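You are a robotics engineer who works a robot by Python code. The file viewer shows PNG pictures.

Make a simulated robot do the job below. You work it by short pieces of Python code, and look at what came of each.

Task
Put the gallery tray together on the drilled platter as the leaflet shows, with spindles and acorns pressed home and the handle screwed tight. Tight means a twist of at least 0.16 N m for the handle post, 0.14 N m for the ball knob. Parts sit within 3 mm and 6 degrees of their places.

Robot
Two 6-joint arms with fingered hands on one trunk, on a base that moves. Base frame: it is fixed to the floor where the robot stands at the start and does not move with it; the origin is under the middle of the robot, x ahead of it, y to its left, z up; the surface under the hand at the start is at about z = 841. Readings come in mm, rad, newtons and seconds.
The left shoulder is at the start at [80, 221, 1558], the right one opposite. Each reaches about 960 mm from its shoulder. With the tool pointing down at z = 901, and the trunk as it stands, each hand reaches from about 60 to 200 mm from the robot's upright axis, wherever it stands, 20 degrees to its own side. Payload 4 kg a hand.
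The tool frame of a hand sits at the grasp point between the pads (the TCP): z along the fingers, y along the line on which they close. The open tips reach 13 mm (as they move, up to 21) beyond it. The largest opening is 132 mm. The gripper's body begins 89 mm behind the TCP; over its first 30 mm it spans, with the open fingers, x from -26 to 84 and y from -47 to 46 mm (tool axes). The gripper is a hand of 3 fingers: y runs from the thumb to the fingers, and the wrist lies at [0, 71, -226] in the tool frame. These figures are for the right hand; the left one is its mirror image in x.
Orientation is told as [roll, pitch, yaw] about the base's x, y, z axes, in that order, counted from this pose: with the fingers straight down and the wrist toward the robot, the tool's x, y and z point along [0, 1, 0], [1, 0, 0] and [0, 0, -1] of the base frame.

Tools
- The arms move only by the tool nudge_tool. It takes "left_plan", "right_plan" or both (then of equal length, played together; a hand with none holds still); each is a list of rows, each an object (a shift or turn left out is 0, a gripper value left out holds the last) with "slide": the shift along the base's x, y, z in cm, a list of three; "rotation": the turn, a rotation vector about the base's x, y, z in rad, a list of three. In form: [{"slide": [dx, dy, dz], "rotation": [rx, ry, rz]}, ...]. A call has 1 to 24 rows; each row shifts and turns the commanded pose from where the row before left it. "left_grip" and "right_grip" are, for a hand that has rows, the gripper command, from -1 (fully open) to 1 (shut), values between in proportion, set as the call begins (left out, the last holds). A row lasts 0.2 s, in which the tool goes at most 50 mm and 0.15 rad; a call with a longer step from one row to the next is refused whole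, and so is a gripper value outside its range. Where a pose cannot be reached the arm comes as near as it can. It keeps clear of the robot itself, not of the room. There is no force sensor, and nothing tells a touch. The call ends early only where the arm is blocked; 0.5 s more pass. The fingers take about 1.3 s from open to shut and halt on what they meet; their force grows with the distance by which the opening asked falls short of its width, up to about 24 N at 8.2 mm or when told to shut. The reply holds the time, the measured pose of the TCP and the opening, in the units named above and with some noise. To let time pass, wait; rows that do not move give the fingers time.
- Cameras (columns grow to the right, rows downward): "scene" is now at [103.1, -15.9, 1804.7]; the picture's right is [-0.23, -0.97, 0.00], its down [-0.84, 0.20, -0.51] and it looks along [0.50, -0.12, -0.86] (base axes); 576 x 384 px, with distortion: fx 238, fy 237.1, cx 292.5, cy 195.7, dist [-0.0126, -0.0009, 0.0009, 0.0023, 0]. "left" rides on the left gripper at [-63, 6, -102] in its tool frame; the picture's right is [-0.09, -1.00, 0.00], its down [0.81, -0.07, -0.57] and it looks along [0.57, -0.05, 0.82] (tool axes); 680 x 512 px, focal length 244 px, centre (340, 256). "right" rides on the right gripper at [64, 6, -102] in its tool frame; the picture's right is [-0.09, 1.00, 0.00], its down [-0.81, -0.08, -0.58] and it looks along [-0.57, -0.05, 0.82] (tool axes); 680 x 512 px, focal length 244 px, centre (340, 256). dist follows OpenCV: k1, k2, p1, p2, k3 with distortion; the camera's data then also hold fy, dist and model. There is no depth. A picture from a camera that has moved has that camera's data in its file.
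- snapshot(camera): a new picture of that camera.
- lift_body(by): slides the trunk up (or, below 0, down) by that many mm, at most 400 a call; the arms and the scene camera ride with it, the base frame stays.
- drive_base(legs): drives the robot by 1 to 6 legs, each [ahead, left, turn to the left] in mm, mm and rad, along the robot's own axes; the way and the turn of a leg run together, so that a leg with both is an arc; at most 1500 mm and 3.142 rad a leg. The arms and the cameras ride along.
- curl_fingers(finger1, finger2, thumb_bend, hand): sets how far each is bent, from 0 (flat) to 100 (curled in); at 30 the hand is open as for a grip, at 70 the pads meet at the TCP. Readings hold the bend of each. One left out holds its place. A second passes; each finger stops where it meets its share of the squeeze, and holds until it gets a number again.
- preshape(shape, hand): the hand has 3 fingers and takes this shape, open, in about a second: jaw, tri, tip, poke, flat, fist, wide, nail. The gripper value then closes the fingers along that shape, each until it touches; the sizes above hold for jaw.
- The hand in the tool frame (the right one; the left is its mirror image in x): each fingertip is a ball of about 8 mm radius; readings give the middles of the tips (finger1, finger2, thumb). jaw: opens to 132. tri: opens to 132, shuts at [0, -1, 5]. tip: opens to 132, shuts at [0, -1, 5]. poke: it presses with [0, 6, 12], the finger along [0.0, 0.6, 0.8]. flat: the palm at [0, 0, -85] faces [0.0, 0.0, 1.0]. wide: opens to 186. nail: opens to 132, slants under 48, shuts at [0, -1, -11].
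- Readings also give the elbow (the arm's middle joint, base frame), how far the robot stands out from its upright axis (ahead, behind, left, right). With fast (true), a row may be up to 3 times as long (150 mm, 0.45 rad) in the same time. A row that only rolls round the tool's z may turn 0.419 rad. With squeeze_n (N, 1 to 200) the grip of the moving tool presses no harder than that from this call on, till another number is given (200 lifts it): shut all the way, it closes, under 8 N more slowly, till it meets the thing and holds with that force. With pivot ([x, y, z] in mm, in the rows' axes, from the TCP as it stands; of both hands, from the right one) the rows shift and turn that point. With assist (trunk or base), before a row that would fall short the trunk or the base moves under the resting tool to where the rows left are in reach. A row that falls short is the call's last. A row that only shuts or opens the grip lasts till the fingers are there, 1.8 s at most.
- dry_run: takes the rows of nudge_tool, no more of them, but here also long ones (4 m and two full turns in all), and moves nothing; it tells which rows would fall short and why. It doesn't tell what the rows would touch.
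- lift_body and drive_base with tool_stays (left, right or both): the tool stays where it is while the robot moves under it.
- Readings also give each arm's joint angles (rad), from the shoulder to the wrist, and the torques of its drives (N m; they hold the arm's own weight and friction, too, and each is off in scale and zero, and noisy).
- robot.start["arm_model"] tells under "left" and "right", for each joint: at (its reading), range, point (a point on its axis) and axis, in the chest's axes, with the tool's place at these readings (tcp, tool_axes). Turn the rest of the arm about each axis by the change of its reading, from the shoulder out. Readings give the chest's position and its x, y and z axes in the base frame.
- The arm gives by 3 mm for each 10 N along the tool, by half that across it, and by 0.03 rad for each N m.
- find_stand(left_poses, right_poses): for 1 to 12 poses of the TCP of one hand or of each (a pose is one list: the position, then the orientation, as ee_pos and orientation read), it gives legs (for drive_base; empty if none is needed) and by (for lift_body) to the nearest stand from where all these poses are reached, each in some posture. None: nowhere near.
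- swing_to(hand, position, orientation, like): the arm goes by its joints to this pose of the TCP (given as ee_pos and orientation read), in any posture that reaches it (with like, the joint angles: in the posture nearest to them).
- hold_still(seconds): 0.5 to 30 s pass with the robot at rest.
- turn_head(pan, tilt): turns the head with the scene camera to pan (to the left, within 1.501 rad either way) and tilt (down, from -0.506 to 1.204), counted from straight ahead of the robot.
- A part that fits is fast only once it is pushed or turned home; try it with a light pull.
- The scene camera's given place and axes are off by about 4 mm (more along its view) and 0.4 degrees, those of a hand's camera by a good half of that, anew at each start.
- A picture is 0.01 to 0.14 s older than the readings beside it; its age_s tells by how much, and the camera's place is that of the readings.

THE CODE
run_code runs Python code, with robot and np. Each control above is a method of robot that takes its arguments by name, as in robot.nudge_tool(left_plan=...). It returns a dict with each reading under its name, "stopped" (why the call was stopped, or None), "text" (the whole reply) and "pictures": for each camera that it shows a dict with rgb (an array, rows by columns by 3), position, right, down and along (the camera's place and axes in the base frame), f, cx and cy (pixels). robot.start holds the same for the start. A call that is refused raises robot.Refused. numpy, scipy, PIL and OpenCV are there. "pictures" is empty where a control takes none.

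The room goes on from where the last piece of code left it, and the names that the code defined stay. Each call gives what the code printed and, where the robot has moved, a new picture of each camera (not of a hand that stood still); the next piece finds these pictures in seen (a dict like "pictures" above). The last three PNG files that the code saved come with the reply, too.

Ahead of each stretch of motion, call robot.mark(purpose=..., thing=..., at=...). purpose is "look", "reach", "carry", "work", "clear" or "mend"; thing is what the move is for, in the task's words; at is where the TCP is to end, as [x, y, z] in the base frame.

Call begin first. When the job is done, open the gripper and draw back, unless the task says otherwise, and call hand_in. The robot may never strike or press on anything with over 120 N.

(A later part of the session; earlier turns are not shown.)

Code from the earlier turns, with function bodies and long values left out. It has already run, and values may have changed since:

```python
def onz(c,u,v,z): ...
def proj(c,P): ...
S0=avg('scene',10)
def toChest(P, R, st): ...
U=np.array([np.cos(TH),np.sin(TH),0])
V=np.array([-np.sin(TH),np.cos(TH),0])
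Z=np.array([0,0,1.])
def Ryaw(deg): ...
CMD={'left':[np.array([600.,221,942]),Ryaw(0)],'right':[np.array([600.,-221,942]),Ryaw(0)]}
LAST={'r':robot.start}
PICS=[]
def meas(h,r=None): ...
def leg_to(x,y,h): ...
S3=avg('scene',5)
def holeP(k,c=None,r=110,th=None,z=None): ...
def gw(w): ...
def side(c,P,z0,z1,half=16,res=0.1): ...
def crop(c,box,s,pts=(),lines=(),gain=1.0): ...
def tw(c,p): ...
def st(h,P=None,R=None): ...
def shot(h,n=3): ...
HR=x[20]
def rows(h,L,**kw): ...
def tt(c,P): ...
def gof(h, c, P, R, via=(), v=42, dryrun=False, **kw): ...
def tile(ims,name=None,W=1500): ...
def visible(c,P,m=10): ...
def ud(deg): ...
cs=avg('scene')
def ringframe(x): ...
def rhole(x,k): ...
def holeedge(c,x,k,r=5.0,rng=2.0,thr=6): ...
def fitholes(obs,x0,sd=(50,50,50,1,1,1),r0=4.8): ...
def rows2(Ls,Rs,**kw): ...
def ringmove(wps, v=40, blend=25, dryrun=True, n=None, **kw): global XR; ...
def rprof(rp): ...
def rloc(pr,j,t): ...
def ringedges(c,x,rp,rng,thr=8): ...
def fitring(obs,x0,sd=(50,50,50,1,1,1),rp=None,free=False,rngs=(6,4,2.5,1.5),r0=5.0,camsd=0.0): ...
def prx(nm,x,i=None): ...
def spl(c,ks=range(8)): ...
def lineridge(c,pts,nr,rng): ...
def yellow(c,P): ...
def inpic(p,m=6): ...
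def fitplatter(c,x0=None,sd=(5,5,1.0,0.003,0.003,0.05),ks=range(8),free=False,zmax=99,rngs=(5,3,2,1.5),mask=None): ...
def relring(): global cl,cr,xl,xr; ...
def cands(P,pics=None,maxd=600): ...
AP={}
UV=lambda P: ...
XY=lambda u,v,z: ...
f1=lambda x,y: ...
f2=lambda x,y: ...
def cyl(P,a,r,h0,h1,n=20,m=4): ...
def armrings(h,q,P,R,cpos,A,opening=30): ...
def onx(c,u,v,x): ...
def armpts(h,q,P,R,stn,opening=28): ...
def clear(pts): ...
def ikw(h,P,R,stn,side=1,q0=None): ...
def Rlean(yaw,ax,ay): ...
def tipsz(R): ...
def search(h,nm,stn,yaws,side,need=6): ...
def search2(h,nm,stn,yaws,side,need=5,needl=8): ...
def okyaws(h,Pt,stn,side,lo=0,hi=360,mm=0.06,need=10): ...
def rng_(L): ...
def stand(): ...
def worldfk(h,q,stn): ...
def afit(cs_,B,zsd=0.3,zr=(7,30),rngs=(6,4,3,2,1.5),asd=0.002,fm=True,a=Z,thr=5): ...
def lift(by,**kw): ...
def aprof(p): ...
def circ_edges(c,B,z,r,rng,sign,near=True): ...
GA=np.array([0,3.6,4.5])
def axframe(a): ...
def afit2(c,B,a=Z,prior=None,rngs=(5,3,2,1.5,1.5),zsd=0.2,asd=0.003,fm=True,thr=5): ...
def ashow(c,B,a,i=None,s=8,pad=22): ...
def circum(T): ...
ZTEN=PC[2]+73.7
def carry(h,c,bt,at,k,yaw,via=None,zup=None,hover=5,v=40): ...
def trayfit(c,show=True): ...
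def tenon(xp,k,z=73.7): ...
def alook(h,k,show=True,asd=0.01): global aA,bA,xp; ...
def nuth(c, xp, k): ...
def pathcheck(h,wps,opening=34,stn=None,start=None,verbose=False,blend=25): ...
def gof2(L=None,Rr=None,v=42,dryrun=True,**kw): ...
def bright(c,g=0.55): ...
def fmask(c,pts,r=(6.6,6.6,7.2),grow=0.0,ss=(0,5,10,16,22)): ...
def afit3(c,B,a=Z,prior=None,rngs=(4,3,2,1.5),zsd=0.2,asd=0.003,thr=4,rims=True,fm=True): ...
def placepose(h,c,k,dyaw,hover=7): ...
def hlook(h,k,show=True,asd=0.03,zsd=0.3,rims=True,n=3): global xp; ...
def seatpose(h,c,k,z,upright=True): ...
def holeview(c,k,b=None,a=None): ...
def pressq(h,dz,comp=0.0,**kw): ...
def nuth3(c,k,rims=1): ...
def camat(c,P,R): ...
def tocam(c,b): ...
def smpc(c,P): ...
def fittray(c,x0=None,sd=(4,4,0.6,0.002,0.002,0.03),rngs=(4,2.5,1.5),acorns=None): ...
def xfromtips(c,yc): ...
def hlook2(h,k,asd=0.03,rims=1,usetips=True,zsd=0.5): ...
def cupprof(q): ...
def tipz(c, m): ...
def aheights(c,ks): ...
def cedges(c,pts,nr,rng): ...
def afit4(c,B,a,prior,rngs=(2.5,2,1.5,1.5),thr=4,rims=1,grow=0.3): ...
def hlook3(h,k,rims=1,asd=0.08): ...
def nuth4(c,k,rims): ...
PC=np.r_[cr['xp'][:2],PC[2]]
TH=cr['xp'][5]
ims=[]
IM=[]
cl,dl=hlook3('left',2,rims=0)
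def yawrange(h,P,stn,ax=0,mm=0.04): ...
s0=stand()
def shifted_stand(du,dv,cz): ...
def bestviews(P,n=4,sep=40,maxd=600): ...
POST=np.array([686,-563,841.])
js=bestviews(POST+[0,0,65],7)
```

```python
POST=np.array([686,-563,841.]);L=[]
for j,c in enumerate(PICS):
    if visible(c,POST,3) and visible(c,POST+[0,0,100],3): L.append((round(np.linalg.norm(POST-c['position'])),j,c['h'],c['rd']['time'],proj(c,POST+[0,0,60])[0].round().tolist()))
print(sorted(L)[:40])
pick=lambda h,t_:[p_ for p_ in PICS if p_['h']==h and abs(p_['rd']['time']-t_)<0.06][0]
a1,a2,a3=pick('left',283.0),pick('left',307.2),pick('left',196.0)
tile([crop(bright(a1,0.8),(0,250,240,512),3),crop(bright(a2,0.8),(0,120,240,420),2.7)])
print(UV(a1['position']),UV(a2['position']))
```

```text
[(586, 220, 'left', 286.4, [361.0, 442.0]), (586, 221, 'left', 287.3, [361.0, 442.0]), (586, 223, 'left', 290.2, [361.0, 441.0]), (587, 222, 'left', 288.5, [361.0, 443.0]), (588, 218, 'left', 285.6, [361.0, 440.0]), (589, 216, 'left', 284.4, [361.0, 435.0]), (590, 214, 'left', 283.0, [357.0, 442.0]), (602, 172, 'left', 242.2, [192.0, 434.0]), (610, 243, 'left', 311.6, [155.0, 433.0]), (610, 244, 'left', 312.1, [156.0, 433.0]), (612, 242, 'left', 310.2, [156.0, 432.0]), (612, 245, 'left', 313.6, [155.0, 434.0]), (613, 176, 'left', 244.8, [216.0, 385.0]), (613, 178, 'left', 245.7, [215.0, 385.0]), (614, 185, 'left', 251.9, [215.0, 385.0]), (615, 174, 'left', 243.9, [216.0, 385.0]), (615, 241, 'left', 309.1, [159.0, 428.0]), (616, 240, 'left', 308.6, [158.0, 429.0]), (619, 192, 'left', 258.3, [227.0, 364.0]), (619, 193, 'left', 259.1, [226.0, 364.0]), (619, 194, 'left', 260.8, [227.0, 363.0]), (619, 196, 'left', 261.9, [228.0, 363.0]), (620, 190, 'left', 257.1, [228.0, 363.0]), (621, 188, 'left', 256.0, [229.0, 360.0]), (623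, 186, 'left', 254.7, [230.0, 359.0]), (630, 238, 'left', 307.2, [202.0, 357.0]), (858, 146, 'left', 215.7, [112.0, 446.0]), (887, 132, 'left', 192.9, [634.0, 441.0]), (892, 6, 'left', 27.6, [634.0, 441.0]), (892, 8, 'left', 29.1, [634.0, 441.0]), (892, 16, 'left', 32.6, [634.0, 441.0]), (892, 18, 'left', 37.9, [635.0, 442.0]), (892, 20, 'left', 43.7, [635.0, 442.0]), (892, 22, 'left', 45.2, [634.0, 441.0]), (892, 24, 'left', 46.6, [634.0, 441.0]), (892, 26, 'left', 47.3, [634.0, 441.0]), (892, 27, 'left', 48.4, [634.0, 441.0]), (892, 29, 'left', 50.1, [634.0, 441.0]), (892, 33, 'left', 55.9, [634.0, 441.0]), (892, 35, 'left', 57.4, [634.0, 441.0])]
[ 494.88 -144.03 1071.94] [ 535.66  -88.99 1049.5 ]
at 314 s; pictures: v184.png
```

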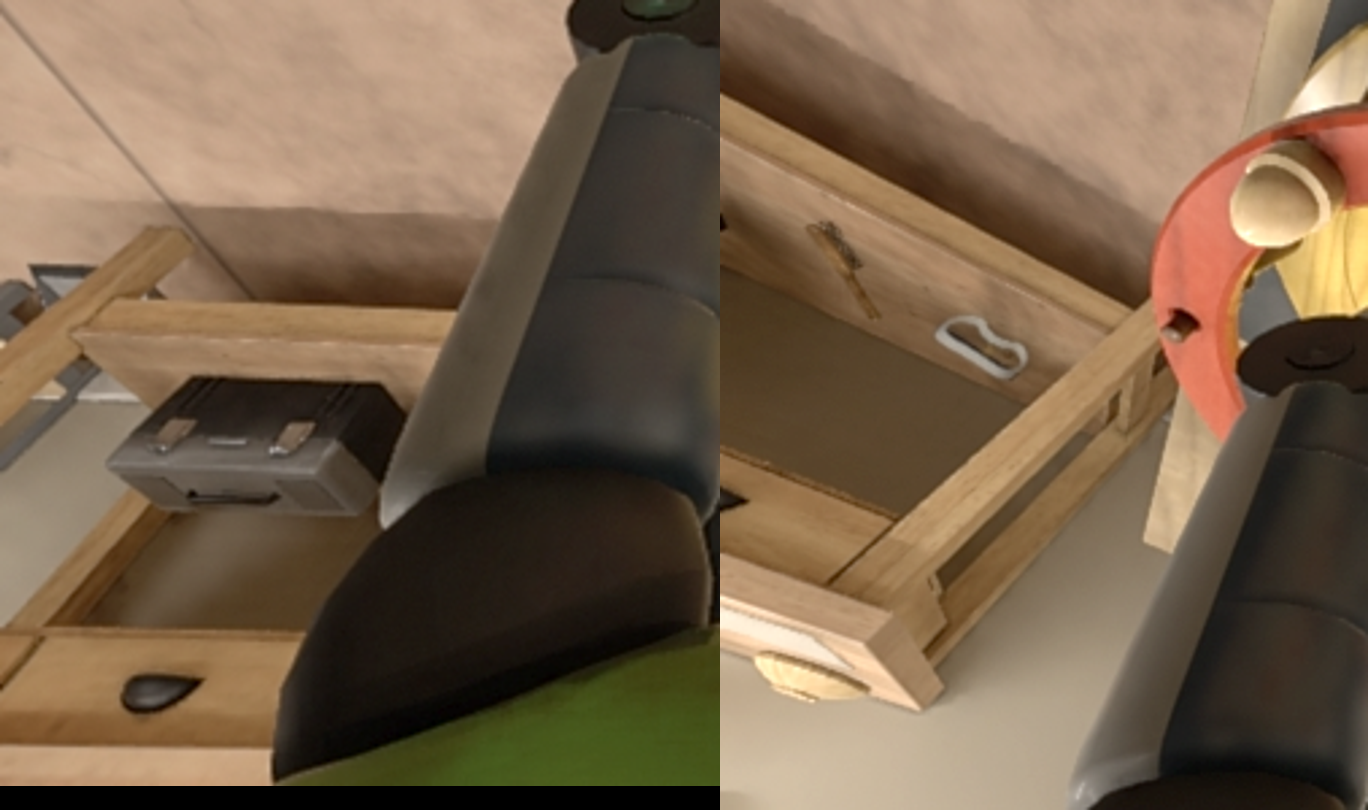

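```python
print('bench foot',UV(onz(a1,165/3,250+228/3,0)),'shadow',UV(onz(a1,400/3,250+213/3,0)))
ims=[side(bright(PICS[j],0.8),POST,830,1000,half=32,res=0.25) for j in (214,216,185,238)]
tile(ims+[crop(cs,(390,205,430,260),12)])
BALL=np.array([980,-356,841.]);ims=[]
for t_ in (233.5,235.2,254.7,256.0,242.2,220.5,217.4,295.4):
    c=pick('right',t_)
    if visible(c,BALL): ims.append(side(c,BALL,825,895,half=26,res=0.16))
tile(ims)
```

```text
bench foot [-1302.42 -1609.34     0.  ] shadow [ -761.32 -1519.87     0.  ]
at 314 s; pictures: v185.png, v186.png
```

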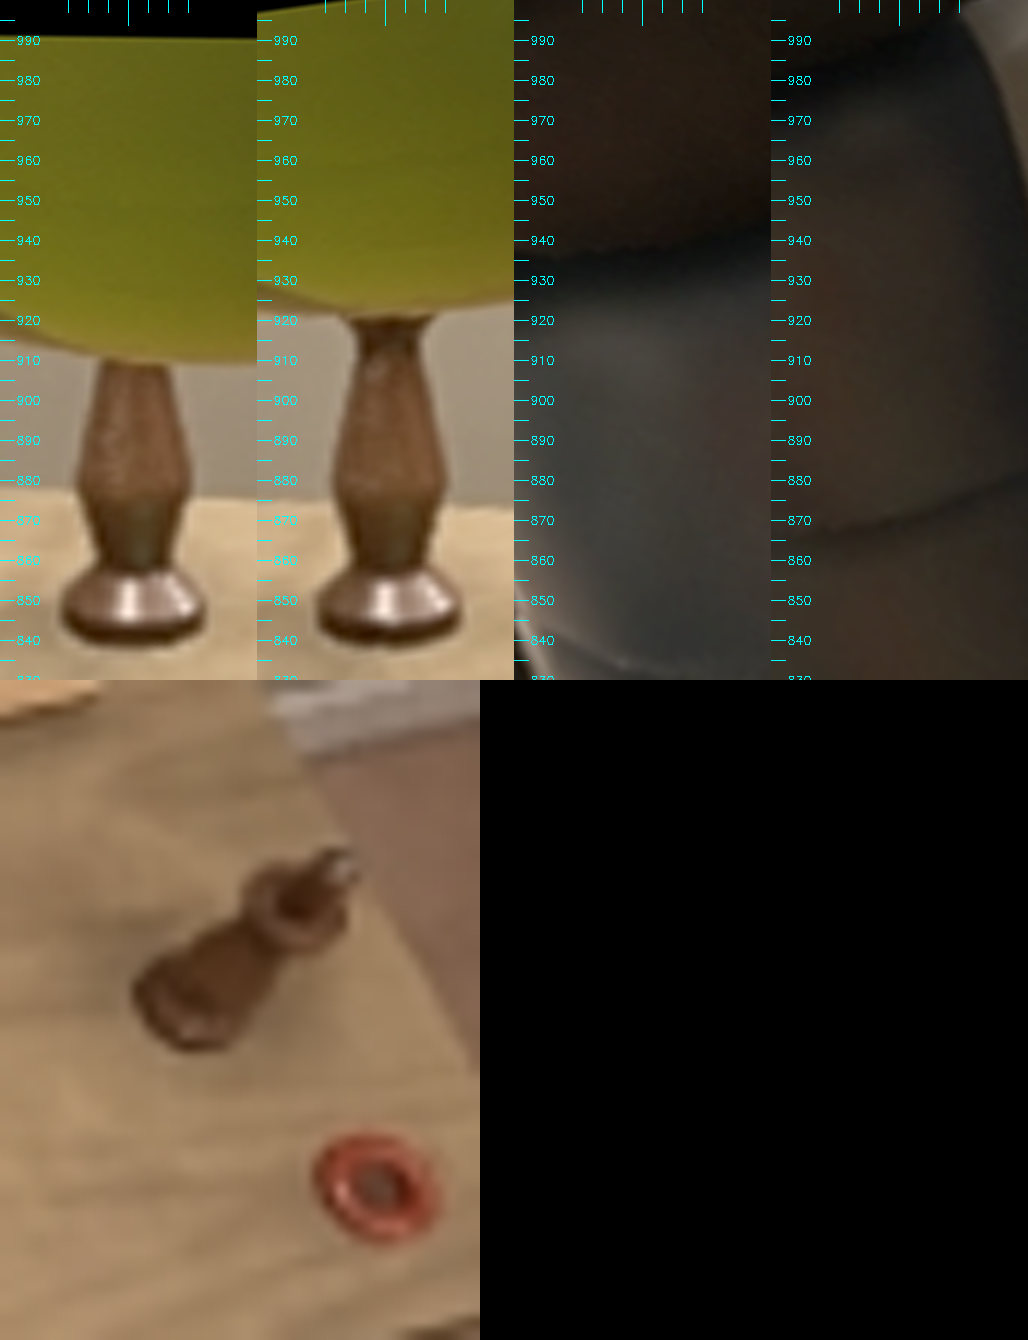

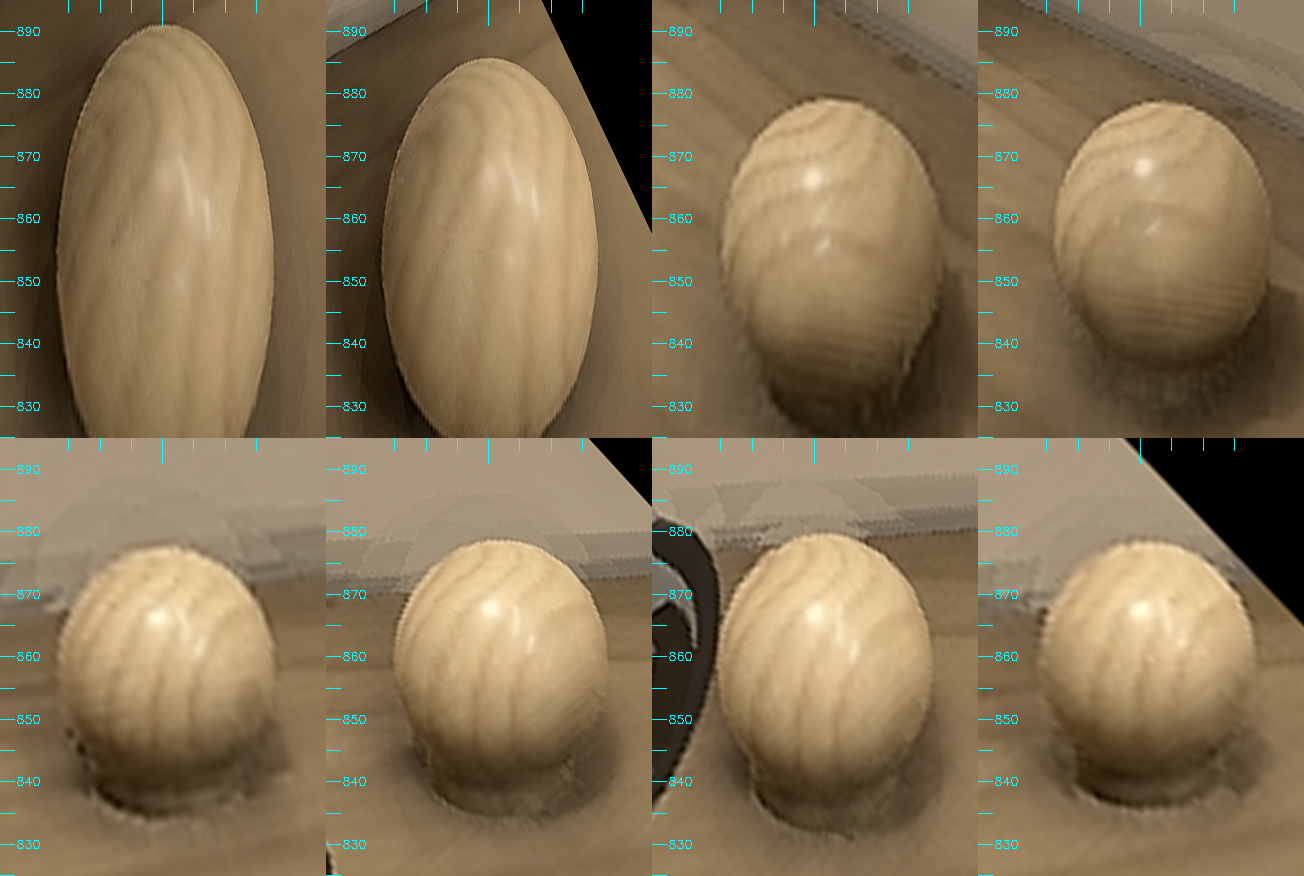

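```python
for dv in (-280,-320,-360,-400,-440):
    for cz,z,axs in ((1585,908,(0,)),(1545,908,(0,)),(1520,908,(0,)),(1585,990,(0,-10,-20))):
        sn=shifted_stand(-10,dv,cz);d=np.hypot(586-260,-272+341-dv)
        print(dv,round(d),cz,z,[yawrange('right',np.r_[PC[:2],z],sn,ax) for ax in axs])
```

```text
-280 478 1585 908 [(58, [[168, -168]], 0.11)]
-280 478 1545 908 [(58, [[168, 48], [-48, -168]], -0.07)]
-280 478 1520 908 [(58, [[168, 60], [-60, -168]], -0.19)]
-280 478 1585 990 [(58, [[168, 66], [-66, -168]], -0.27), (58, [[168, 54], [-54, -168]], -0.16), (58, [[168, 36], [-36, -168]], -0.02)]
-320 508 1585 908 [(61, [[168, 36], [-36, -168]], -0.15)]
-320 508 1545 908 [(61, [[168, 12], [-12, -168]], 0.04)]
-320 508 1520 908 [(61, [[168, 48], [-48, -168]], -0.08)]
-320 508 1585 990 [(61, [[168, 60], [-60, -168]], -0.17), (61, [[168, 48], [-48, -168]], -0.1), (61, [[168, 24], [-24, -168]], 0.01)]
-360 539 1585 908 [(64, [[168, 72], [-72, -168]], -0.13)]
-360 539 1545 908 [(64, [[168, 42]], -4.01)]
-360 539 1520 908 [(64, [[168, -168]], 0.09)]
-360 539 1585 990 [(64, [[168, 42], [-42, -168]], -0.02), (64, [[168, 36], [-36, -168]], -0.02), (64, [[168, -168]], 0.06)]
-400 571 1585 908 [(67, [[168, 102]], -2.07)]
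-400 571 1545 908 [(67, [[168, 72], [-72, -168]], -0.27)]
-400 571 1520 908 [(67, [[168, 60], [-60, -168]], -0.32)]
-400 571 1585 990 [(67, [[168, 48]], -2.67), (67, [[168, -168]], 0.08), (67, [[168, -168]], 0.12)]
-440 604 1585 908 [(69, [[168, 126]], -1.64)]
-440 604 1545 908 [(69, [[168, 102], [-102, -168]], -0.23)]
-440 604 1520 908 [(69, [[168, 90]], -2.08)]
-440 604 1585 990 [(69, [[168, 78], [-78, -168]], -0.16), (69, [[168, 42], [-42, -168]], -0.34), (69, [[168, -168]], 0.22)]
at 314 s; pictures: none, as the robot has not moved
```

```python
robot.mark(purpose='clear',thing='acorn',at=[float(x) for x in XY(570,20,985)])
rows('left',[(0,0,0)],left_grip=gw(34));st('left')
cl=shot('left');cl['xp'],it=fittray(cl,acorns=[7,6,1,0,3,5]);prx('tray',cl['xp']-np.r_[PC,0,0,TH]);ims=aheights(cl,[2,3,7,0])
Wl=[(cl['tp']+[0,0,38],cl['tR']),(XY(570,20,988),Ryaw(255))];o=pathcheck('left',Wl)
sn=shifted_stand(-10,-280,s0[3]);print(ikw('left',XY(570,20,988),Ryaw(255),sn,-1)[0],ikw('right',*meas('right'),sn,1)[0],[round(float(ikw('right',AP['R4']+[0,0,17.5],Ryaw(y),sn,1)[0]),2) for y in (130,140,150,160)],[round(float(ikw('right',holeP(4,PC,HR,TH,950),Ryaw(y),sn,1)[0]),2) for y in (170,180,190,200,210)])
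if o[:,0].min()>0.05:
    gof2((cl,Wl),None,v=40);st('left')
tile(ims)
```

```text
t=314.9 left [592.9 -52.7 952.8] aim-off [2.2  1.73 0.94] w=34.4 tips [[-12.2, 24.6, 5.3], [12.8, 25.0, 5.0], [1.1, -25.7, 4.5]]
tray [-0.09 -0.37  0.15] tilt [0.3 0.5] turn 0.06
acorn 2 [0.01 0.13 0.87] [-0.    0.02] 94 0.24
acorn 3 [-0.28  0.31  0.85] [0.02 0.04] 153 0.21
acorn 7 [-0.03 -0.02  1.19] [-0.04  0.04] 118 0.24
acorn 0 [0.09 0.16 0.51] [-0.02  0.03] 125 0.28
margin 0.03 wall 331 leaflet 183 over ring 12 | at end [  0.  350.2 219.7 999. ]
0.35948145644924967 0.7320381354297705 [0.72, 0.78, 0.6, 0.36] [0.17, 0.28, 0.38, 0.48, 0.54]
at 315 s; pictures: scene, left, v187.png
```

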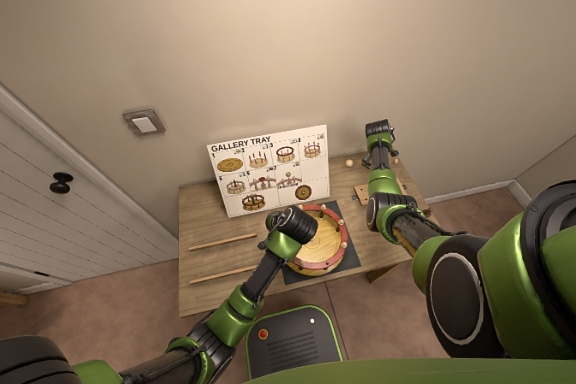

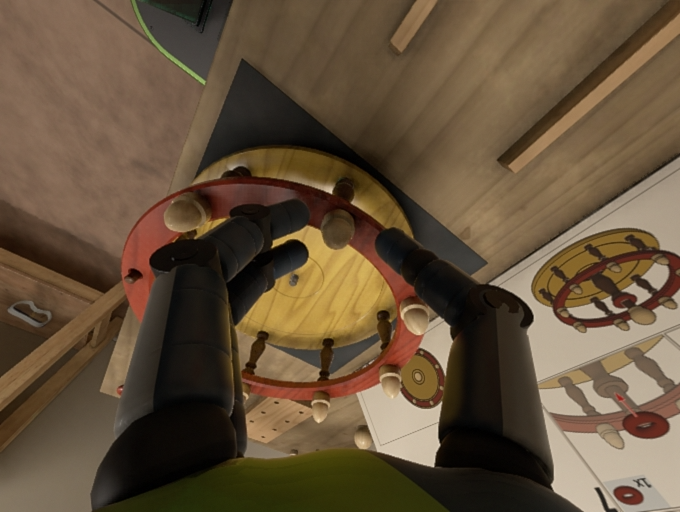

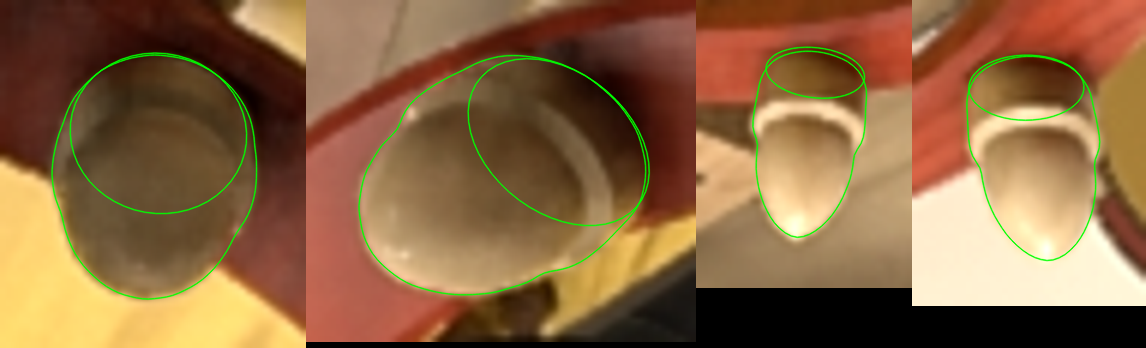

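```python
Wl=[(cl['tp']+[0,0,36],cl['tR']),(XY(600,15,980),Ryaw(243))];o=pathcheck('left',Wl);print(ikw('left',XY(600,15,980),Ryaw(243),sn,-1)[0])
def drive_to(sn,**kw):
    off={h:(meas(h)[0]-CMD[h][0],meas(h)[1]@CMD[h][1].T) for h in CMD}
    r=robot.drive_base(legs=[leg_to(*sn[:3])],**kw);LAST['r']=r
    for h in CMD: P,R=meas(h);CMD[h]=[P-off[h][0],off[h][1].T@R]
    print(r['stopped'],r['robot x, y, heading'],r['chest position']);st('left');st('right')
if o[:,0].min()>0.05:
    gof2((cl,Wl),None,v=40);st('left')
    robot.mark(purpose='reach',thing='acorn',at=[float(x) for x in AP['R4']+[0,0,17.5]])
    drive_to(sn,tool_stays='both')
    cr=shot('right');bR,a,i=afit2(cr,AP['R4']);print('R4',bR,i['n'],i['rms'])
```

```text
margin 0.12 wall 317 leaflet 183 over ring 12 | at end [  0.2 316.6 184.8 999. ]
0.27309522831761557
t=316.9 left [586.  130.1 979.3] aim-off [1.67 2.02 0.58] w=33.2 tips [[-12.2, 24.6, 5.3], [12.8, 25.0, 5.0], [1.1, -25.7, 4.5]]
None [261.7, -355.5, 0.187] [264.2, -353.9, 1462.4]
t=323.0 left [586.8 128.3 978.7] aim-off [1.67 2.02 0.58] w=33.2 tips [[-12.2, 24.6, 5.3], [12.8, 25.0, 5.0], [1.1, -25.7, 4.5]]
t=323.0 right [ 961.2 -440.4  891.5] aim-off [-0.58 -2.83 -0.01] w=31.1 tips [[12.6, 23.9, 5.0], [-11.1, 24.3, 4.8], [-0.3, -24.5, 3.7]]
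R4 [ 989.38 -571.68  841.05] 128 0.1941993063818748
at 323 s; pictures: scene, left
```

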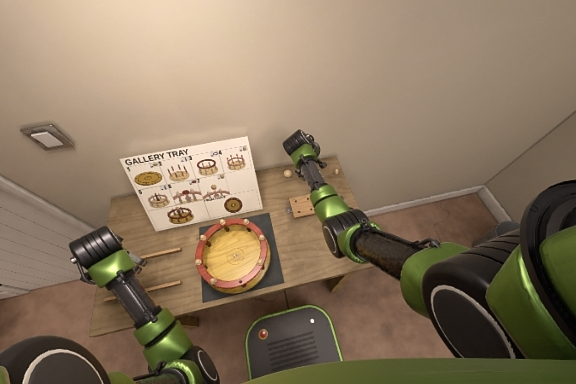

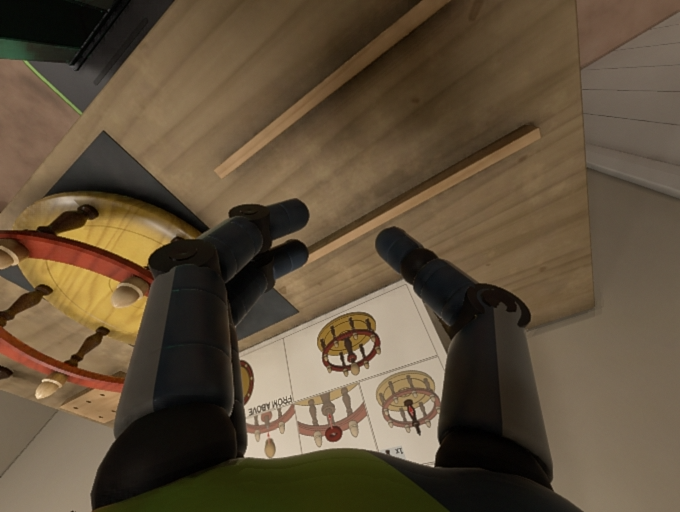

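```python
import inspect
print(PC,np.degrees(TH),HR,ZTEN,bR,AP['R4'],GA)
print(CMD['right'][0],meas('right')[0],stand())
from PIL import Image
s=robot.snapshot(camera='scene')
Image.fromarray(s['pictures']['scene']['rgb']).resize((1152,768),Image.LANCZOS).save('scene.png')
Image.fromarray(cr['rgb'].astype(np.uint8)).resize((1020,768),Image.LANCZOS).save('r.png')
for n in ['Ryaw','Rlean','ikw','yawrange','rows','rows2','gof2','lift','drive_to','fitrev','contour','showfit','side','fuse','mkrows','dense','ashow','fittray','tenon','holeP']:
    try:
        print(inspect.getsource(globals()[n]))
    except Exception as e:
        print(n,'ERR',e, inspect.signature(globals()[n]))
```

```text
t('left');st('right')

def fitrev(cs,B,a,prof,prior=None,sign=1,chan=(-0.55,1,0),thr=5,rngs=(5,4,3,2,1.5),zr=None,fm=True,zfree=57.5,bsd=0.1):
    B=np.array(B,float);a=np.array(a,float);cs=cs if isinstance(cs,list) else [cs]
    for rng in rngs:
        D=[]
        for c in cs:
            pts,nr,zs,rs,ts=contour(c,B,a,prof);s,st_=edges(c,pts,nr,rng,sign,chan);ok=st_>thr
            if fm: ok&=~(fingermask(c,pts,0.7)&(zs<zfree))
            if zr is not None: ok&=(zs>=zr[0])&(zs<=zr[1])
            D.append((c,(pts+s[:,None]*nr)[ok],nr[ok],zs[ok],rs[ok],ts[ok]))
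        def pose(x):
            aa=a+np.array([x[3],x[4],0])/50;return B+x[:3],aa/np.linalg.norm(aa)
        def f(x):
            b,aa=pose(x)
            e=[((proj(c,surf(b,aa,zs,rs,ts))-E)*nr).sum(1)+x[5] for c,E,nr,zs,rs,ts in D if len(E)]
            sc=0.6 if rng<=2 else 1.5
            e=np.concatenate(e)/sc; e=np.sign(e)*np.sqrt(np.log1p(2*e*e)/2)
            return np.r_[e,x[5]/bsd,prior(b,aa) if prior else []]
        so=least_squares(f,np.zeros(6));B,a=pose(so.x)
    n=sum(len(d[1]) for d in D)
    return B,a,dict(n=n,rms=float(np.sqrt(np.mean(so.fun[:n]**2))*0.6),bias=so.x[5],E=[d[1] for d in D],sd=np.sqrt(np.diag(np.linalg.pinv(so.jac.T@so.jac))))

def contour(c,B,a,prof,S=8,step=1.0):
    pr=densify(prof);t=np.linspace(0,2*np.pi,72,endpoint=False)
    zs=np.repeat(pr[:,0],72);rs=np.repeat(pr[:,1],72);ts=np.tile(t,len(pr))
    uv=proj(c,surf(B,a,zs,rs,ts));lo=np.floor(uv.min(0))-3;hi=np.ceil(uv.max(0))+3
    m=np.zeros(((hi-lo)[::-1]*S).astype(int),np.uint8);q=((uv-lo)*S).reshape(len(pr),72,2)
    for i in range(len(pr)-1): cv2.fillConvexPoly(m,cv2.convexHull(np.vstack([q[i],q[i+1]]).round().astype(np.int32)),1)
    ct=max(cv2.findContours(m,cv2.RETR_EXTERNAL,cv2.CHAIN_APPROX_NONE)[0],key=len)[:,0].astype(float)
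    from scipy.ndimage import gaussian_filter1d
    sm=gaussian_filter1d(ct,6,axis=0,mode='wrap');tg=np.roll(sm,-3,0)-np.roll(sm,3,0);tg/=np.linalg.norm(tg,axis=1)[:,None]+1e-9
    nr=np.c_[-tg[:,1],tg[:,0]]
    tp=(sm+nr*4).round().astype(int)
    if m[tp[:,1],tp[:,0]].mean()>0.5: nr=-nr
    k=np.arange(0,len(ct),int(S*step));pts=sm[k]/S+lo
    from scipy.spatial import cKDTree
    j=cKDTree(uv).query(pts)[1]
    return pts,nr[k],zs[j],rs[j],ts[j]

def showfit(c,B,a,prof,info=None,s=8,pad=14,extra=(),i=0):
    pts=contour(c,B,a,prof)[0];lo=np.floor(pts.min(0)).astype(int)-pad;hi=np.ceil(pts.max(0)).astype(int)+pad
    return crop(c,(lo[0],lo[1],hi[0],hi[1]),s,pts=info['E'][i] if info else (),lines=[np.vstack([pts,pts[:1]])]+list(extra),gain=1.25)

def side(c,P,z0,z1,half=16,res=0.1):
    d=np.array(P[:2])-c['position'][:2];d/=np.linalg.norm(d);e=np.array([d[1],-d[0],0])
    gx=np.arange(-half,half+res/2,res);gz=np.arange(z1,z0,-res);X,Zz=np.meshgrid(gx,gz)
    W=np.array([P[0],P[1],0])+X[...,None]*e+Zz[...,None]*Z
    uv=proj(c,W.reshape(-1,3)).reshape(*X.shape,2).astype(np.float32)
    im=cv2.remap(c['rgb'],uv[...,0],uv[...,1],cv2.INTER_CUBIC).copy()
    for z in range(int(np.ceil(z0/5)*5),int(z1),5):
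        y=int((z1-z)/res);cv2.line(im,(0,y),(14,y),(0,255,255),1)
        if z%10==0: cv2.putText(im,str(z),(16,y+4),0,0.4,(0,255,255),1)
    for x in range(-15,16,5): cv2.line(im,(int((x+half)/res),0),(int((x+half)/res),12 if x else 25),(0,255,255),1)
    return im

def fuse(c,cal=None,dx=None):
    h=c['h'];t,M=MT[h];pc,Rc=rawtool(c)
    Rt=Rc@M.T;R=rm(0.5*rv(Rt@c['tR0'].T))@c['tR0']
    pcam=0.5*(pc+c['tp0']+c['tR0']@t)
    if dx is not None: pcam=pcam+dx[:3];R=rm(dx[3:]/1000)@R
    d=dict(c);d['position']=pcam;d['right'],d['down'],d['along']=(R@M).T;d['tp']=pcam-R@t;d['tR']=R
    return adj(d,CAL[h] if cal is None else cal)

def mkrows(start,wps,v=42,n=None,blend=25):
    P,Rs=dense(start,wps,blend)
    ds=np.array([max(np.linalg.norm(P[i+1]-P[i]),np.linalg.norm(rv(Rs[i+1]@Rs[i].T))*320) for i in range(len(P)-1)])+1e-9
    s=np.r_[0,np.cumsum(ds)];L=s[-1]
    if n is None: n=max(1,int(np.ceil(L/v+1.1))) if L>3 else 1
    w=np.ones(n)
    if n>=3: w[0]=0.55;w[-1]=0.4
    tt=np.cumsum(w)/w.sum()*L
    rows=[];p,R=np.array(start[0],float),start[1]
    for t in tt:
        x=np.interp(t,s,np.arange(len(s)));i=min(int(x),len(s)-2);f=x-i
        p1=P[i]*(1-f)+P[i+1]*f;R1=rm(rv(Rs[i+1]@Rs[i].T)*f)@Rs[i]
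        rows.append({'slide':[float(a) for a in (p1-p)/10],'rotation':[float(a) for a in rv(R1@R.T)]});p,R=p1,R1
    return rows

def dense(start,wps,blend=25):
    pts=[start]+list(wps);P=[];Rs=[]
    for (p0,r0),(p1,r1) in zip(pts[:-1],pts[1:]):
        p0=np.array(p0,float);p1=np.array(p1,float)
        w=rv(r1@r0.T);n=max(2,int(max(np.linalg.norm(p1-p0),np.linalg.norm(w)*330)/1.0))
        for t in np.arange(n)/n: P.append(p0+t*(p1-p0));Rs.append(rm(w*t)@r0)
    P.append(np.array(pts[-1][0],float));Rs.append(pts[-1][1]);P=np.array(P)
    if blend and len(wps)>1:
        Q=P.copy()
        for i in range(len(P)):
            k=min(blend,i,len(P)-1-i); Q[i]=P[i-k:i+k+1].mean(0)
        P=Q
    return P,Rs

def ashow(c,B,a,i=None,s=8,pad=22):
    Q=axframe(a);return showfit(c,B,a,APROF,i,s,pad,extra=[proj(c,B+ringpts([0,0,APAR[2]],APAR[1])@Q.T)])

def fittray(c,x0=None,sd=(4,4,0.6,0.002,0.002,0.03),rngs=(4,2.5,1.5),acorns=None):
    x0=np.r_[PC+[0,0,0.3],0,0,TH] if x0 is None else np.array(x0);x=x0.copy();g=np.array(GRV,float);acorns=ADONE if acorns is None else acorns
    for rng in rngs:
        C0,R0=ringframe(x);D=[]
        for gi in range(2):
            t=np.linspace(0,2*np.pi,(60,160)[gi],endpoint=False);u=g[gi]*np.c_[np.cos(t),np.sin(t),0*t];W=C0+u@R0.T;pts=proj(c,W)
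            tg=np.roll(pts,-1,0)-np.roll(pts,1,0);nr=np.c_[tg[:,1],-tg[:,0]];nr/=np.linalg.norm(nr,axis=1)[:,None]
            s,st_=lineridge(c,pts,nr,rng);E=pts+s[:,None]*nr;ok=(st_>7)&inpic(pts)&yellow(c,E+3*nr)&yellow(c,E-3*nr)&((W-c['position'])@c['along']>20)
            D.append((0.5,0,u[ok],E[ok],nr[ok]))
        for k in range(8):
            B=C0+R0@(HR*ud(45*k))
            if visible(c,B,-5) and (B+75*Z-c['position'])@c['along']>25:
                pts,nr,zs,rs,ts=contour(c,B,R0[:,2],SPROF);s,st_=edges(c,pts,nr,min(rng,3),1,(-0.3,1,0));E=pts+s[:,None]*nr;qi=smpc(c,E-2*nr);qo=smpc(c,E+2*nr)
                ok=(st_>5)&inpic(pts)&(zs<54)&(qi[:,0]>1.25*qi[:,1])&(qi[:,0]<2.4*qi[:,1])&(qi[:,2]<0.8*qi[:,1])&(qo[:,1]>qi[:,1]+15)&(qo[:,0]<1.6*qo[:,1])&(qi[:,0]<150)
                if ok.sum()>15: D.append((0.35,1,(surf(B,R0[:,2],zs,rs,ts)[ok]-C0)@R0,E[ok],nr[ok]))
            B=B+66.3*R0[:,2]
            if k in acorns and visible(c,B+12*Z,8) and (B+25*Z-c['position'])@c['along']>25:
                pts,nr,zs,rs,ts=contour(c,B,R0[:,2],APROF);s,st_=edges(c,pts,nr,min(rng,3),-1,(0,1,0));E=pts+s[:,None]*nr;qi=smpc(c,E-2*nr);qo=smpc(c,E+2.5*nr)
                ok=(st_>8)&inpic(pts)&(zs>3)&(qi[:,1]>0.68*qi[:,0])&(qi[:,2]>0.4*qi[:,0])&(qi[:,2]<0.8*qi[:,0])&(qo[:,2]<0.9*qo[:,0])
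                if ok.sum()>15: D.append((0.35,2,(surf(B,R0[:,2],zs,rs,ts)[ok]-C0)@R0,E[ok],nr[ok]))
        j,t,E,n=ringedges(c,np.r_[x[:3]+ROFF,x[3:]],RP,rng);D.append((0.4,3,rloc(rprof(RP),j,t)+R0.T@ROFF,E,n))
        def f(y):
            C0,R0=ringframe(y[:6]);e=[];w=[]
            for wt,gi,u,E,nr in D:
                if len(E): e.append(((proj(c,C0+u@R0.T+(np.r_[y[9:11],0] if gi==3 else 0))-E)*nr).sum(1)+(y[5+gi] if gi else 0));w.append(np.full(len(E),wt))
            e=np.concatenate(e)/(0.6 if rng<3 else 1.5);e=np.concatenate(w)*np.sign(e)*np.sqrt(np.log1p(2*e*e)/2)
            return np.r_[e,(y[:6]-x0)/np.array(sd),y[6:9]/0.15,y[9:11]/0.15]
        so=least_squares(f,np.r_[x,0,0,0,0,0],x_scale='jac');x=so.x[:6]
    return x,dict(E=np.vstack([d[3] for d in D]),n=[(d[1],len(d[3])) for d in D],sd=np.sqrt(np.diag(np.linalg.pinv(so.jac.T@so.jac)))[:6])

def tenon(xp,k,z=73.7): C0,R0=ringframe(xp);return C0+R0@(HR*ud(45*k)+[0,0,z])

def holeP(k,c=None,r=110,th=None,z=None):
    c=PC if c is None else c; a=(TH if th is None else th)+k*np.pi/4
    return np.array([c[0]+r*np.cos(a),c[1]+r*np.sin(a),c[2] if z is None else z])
at 323 s; pictures: scene.png, r.png
```

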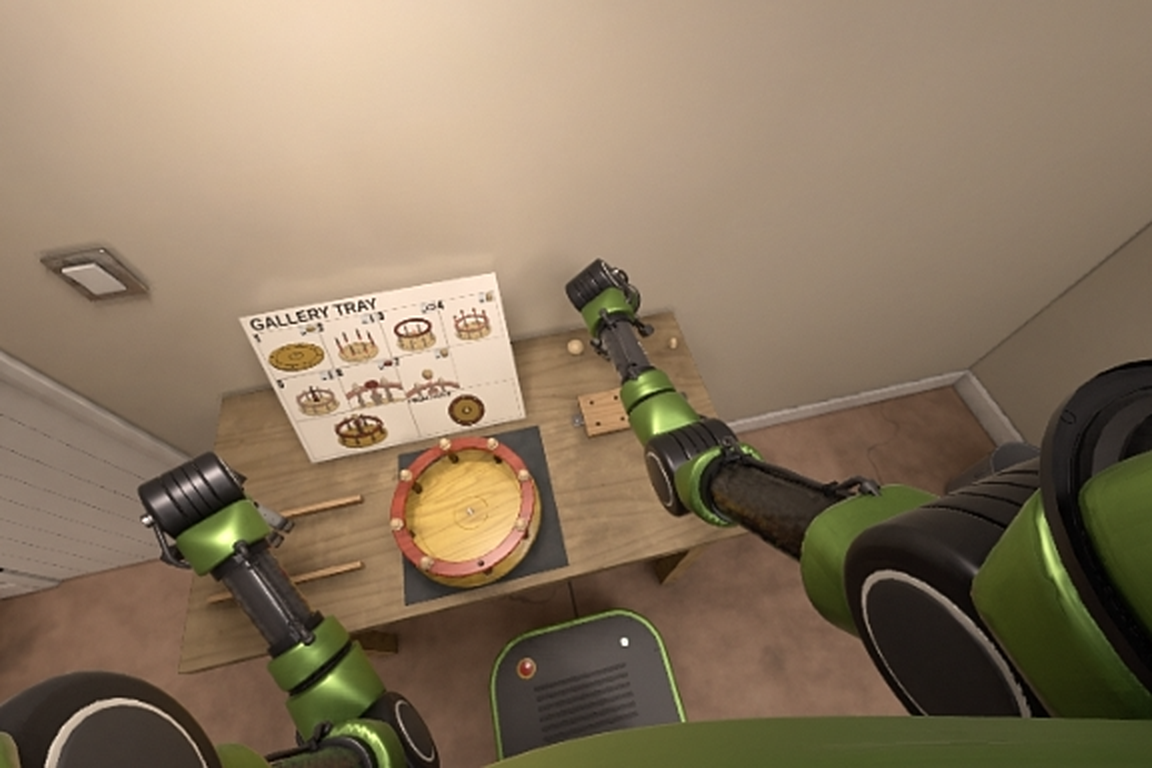

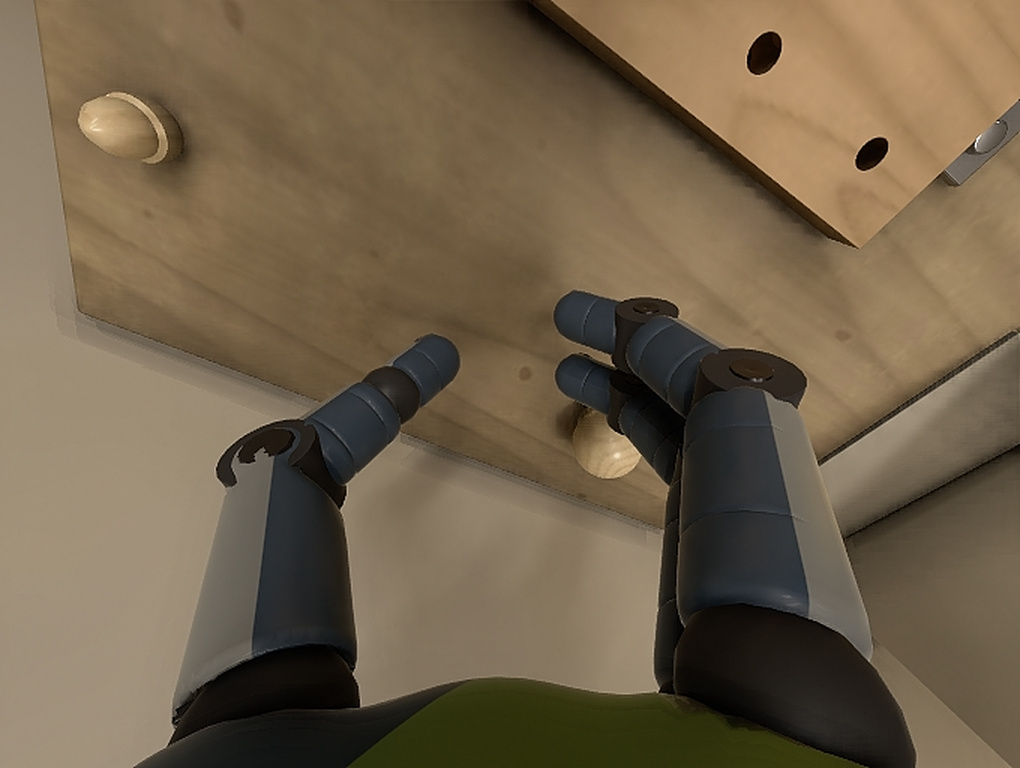

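```python
print(PC,np.degrees(TH),HR,ZTEN,bR,AP['R4'],GA)
print(CMD['right'][0],meas('right')[0],stand())
for y in (130,135,140,150):
    R=Ryaw(y);G=bR+[0,0,13]-R@GA
    print(y,G);pathcheck('right',[(G+[0,0,28],R),(G,R)],31)
```

```text
[ 627.12 -157.59  861.16] 19.943636027355776 108.19731668515588 934.8561355096215 [ 989.38 -571.68  841.05] [ 990.59 -573.16  841.1 ] [0.  3.6 4.5]
[ 961.78 -437.57  891.51] [ 961.2 -440.4  891.5] (261.7, -355.5, 0.187, np.float64(1462.4))
130 [ 991.69 -574.44  858.55]
margin 0.73 wall 54 leaflet 123 over ring 999 | at end [  0.7  53.9 242.7 999. ]
135 [ 991.92 -574.23  858.55]
margin 0.73 wall 52 leaflet 123 over ring 999 | at end [  0.8  52.1 247.1 999. ]
140 [ 992.14 -574.    858.55]
margin 0.73 wall 51 leaflet 123 over ring 999 | at end [  0.8  50.6 252.2 999. ]
150 [ 992.5  -573.48  858.55]
margin 0.56 wall 45 leaflet 123 over ring 999 | at end [  0.6  44.9 261.7 999. ]
at 323 s; pictures: none, as the robot has not moved
```

```python
R=Ryaw(140);G=bR+[0,0,13]-R@GA
robot.mark(purpose='reach',thing='acorn',at=[float(x) for x in G])
gof('right',cr,G+[0,0,28],R);st('right',G+[0,0,28],R)
cr=shot('right',3);b,a,i=afit2(cr,bR);print(b,b-bR,i['n'],i['rms'],'in tool',tt(cr,b+13*Z))
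tile([ashow(cr,b,a,i)]) if False else None
Image.fromarray(np.asarray(ashow(cr,b,a,i))).save('a.png')
```

```text
t=325.2 right [ 991.8 -576.   888.2] aim-off [-0.8  -5.01  2.24] w=31.1 miss [-0.34 -2.    1.65] rot [ 0.2 -2.8  1.5] tips [[12.6, 23.9, 5.0], [-11.1, 24.3, 4.8], [-0.3, -24.5, 3.7]]
[ 990.27 -574.01  841.08] [ 0.89 -2.33  0.03] 93 0.19857083631066766 in tool [-0.57  2.37 33.55]
at 325 s; pictures: scene, right, a.png
```

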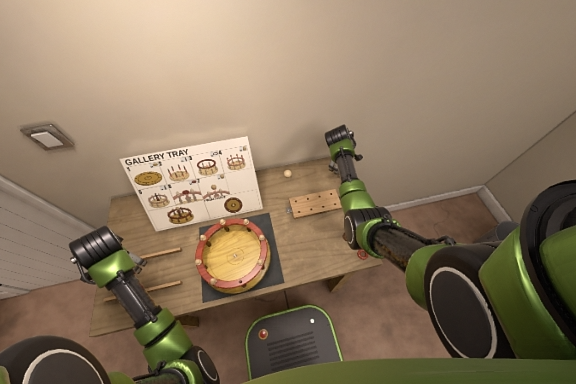

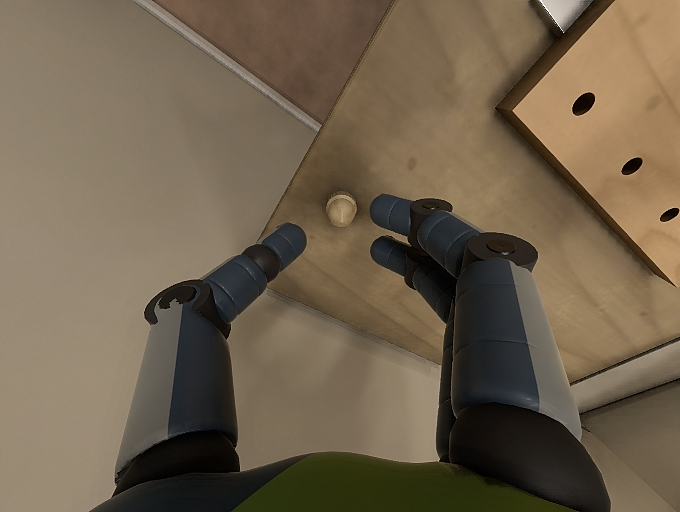

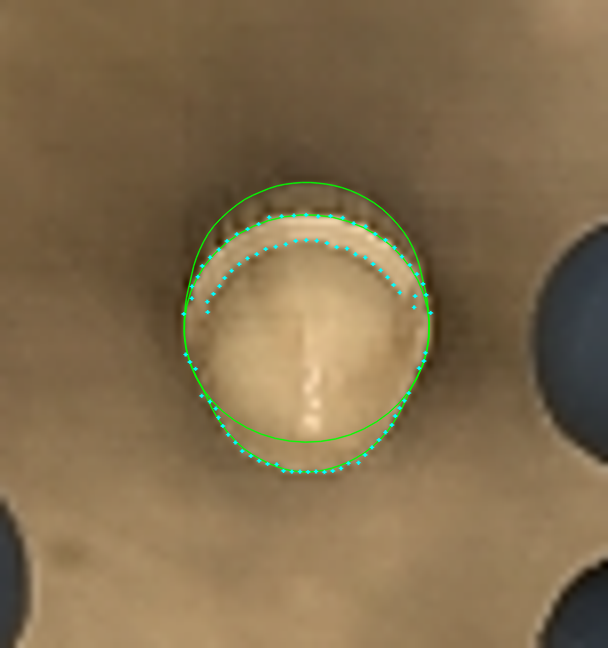

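```python
bR=b.copy();G=bR+[0,0,13]-R@(GA+[0.4,0,0])
gof('right',cr,G,R);st('right',G,R)
cr=shot('right',3);b,a,i=afit2(cr,bR);print(b,b-bR,i['n'],i['rms'],'in tool',tt(cr,b+13*Z))
Image.fromarray(np.asarray(ashow(cr,b,a,i))).save('a.png')
```

```text
t=326.2 right [ 994.  -576.8  858.8] aim-off [-0.25 -5.79  1.89] w=31.1 miss [ 0.72 -0.78  0.22] rot [ 1.3  1.5 -4.5] tips [[12.6, 23.9, 5.0], [-11.1, 24.3, 4.8], [-0.3, -24.5, 3.7]]
[ 990.7  -573.95  841.1 ] [0.44 0.06 0.02] 105 0.19910478478208818 in tool [-0.83  4.64  4.59]
at 326 s; pictures: scene, right, a.png
```

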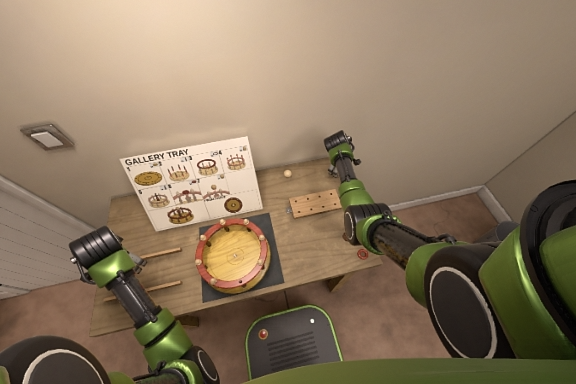

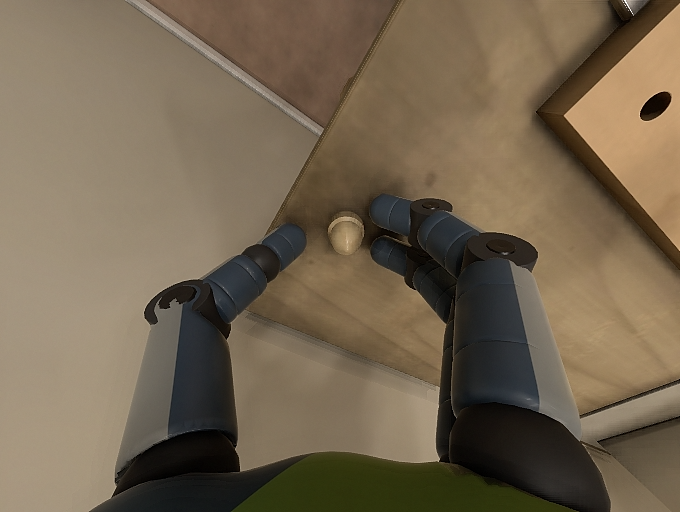

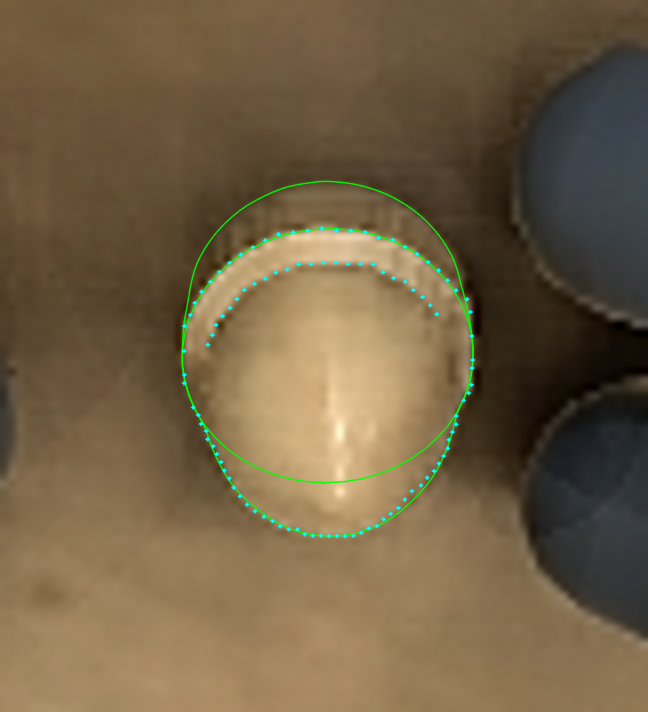

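```python
d=cr['tR']@np.array([-1.2,0.9,0])
rows('right',[tuple(d)],right_grip=gw(27))
rows('right',[(0,0,0)],right_grip=1,squeeze_n=9);st('right')
cr=shot('right',4);b0=b.copy()
b,a,i=afit4(cr,b0,Z,lambda b,a:np.r_[(b[2]-b0[2])/0.4,a[:2]/0.06],rims=1)
print(b-b0,a,i['n'],i['rms'],'mid',tt(cr,b+13*a),'x by tips',xfromtips(cr,tt(cr,b+13*a)[1]),tipz(cr,0))
Image.fromarray(np.asarray(ashow(i['c'],b,a,i))).save('a.png')
```

```text
t=328.4 right [ 993.3 -574.2  857.1] aim-off [-1.04 -4.68  0.19] w=11.1 tips [[11.7, 8.9, 4.8], [-12.3, 12.3, 3.8], [0.5, -11.5, 2.1]]
[-0.97  1.7   0.26] [ 0.05 -0.14  0.99] 87 0.4404599336094946 mid [1.88 3.03 2.81] x by tips -1.071919262570443 14.238415193592855
at 328 s; pictures: scene, right, a.png
```

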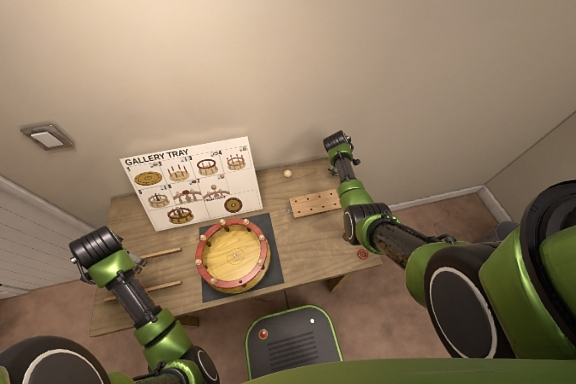

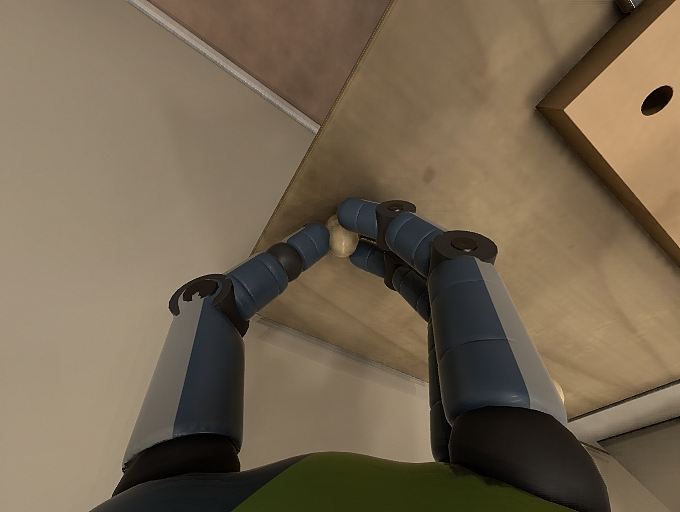

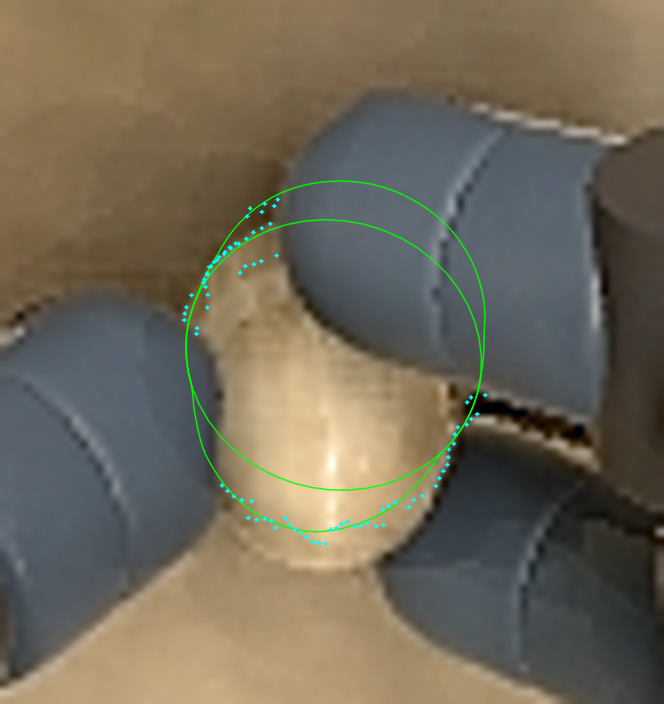

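```python
B1=tw(cr,np.array([-1.1,2.5,2.9]))-13*Z
b,a,i=afit4(cr,B1,Z,lambda b,a:np.r_[(b[2]-b0[2])/0.4,a[:2]/0.08],rims=1,rngs=(4,3,2,1.5,1.5))
print(b-b0,a,i['n'],i['rms'],'mid',tt(cr,b+13*a),'x by tips',xfromtips(cr,tt(cr,b+13*a)[1]),tipz(cr,0))
Image.fromarray(np.asarray(ashow(i['c'],b,a,i))).save('a.png')
```

```text
[ 2.03  2.03 -0.1 ] [-0.02 -0.01  1.  ] 107 0.2752474734285938 mid [-1.02  2.69  3.04] x by tips -1.1200851614381926 14.238415193592855
at 328 s; pictures: a.png
```

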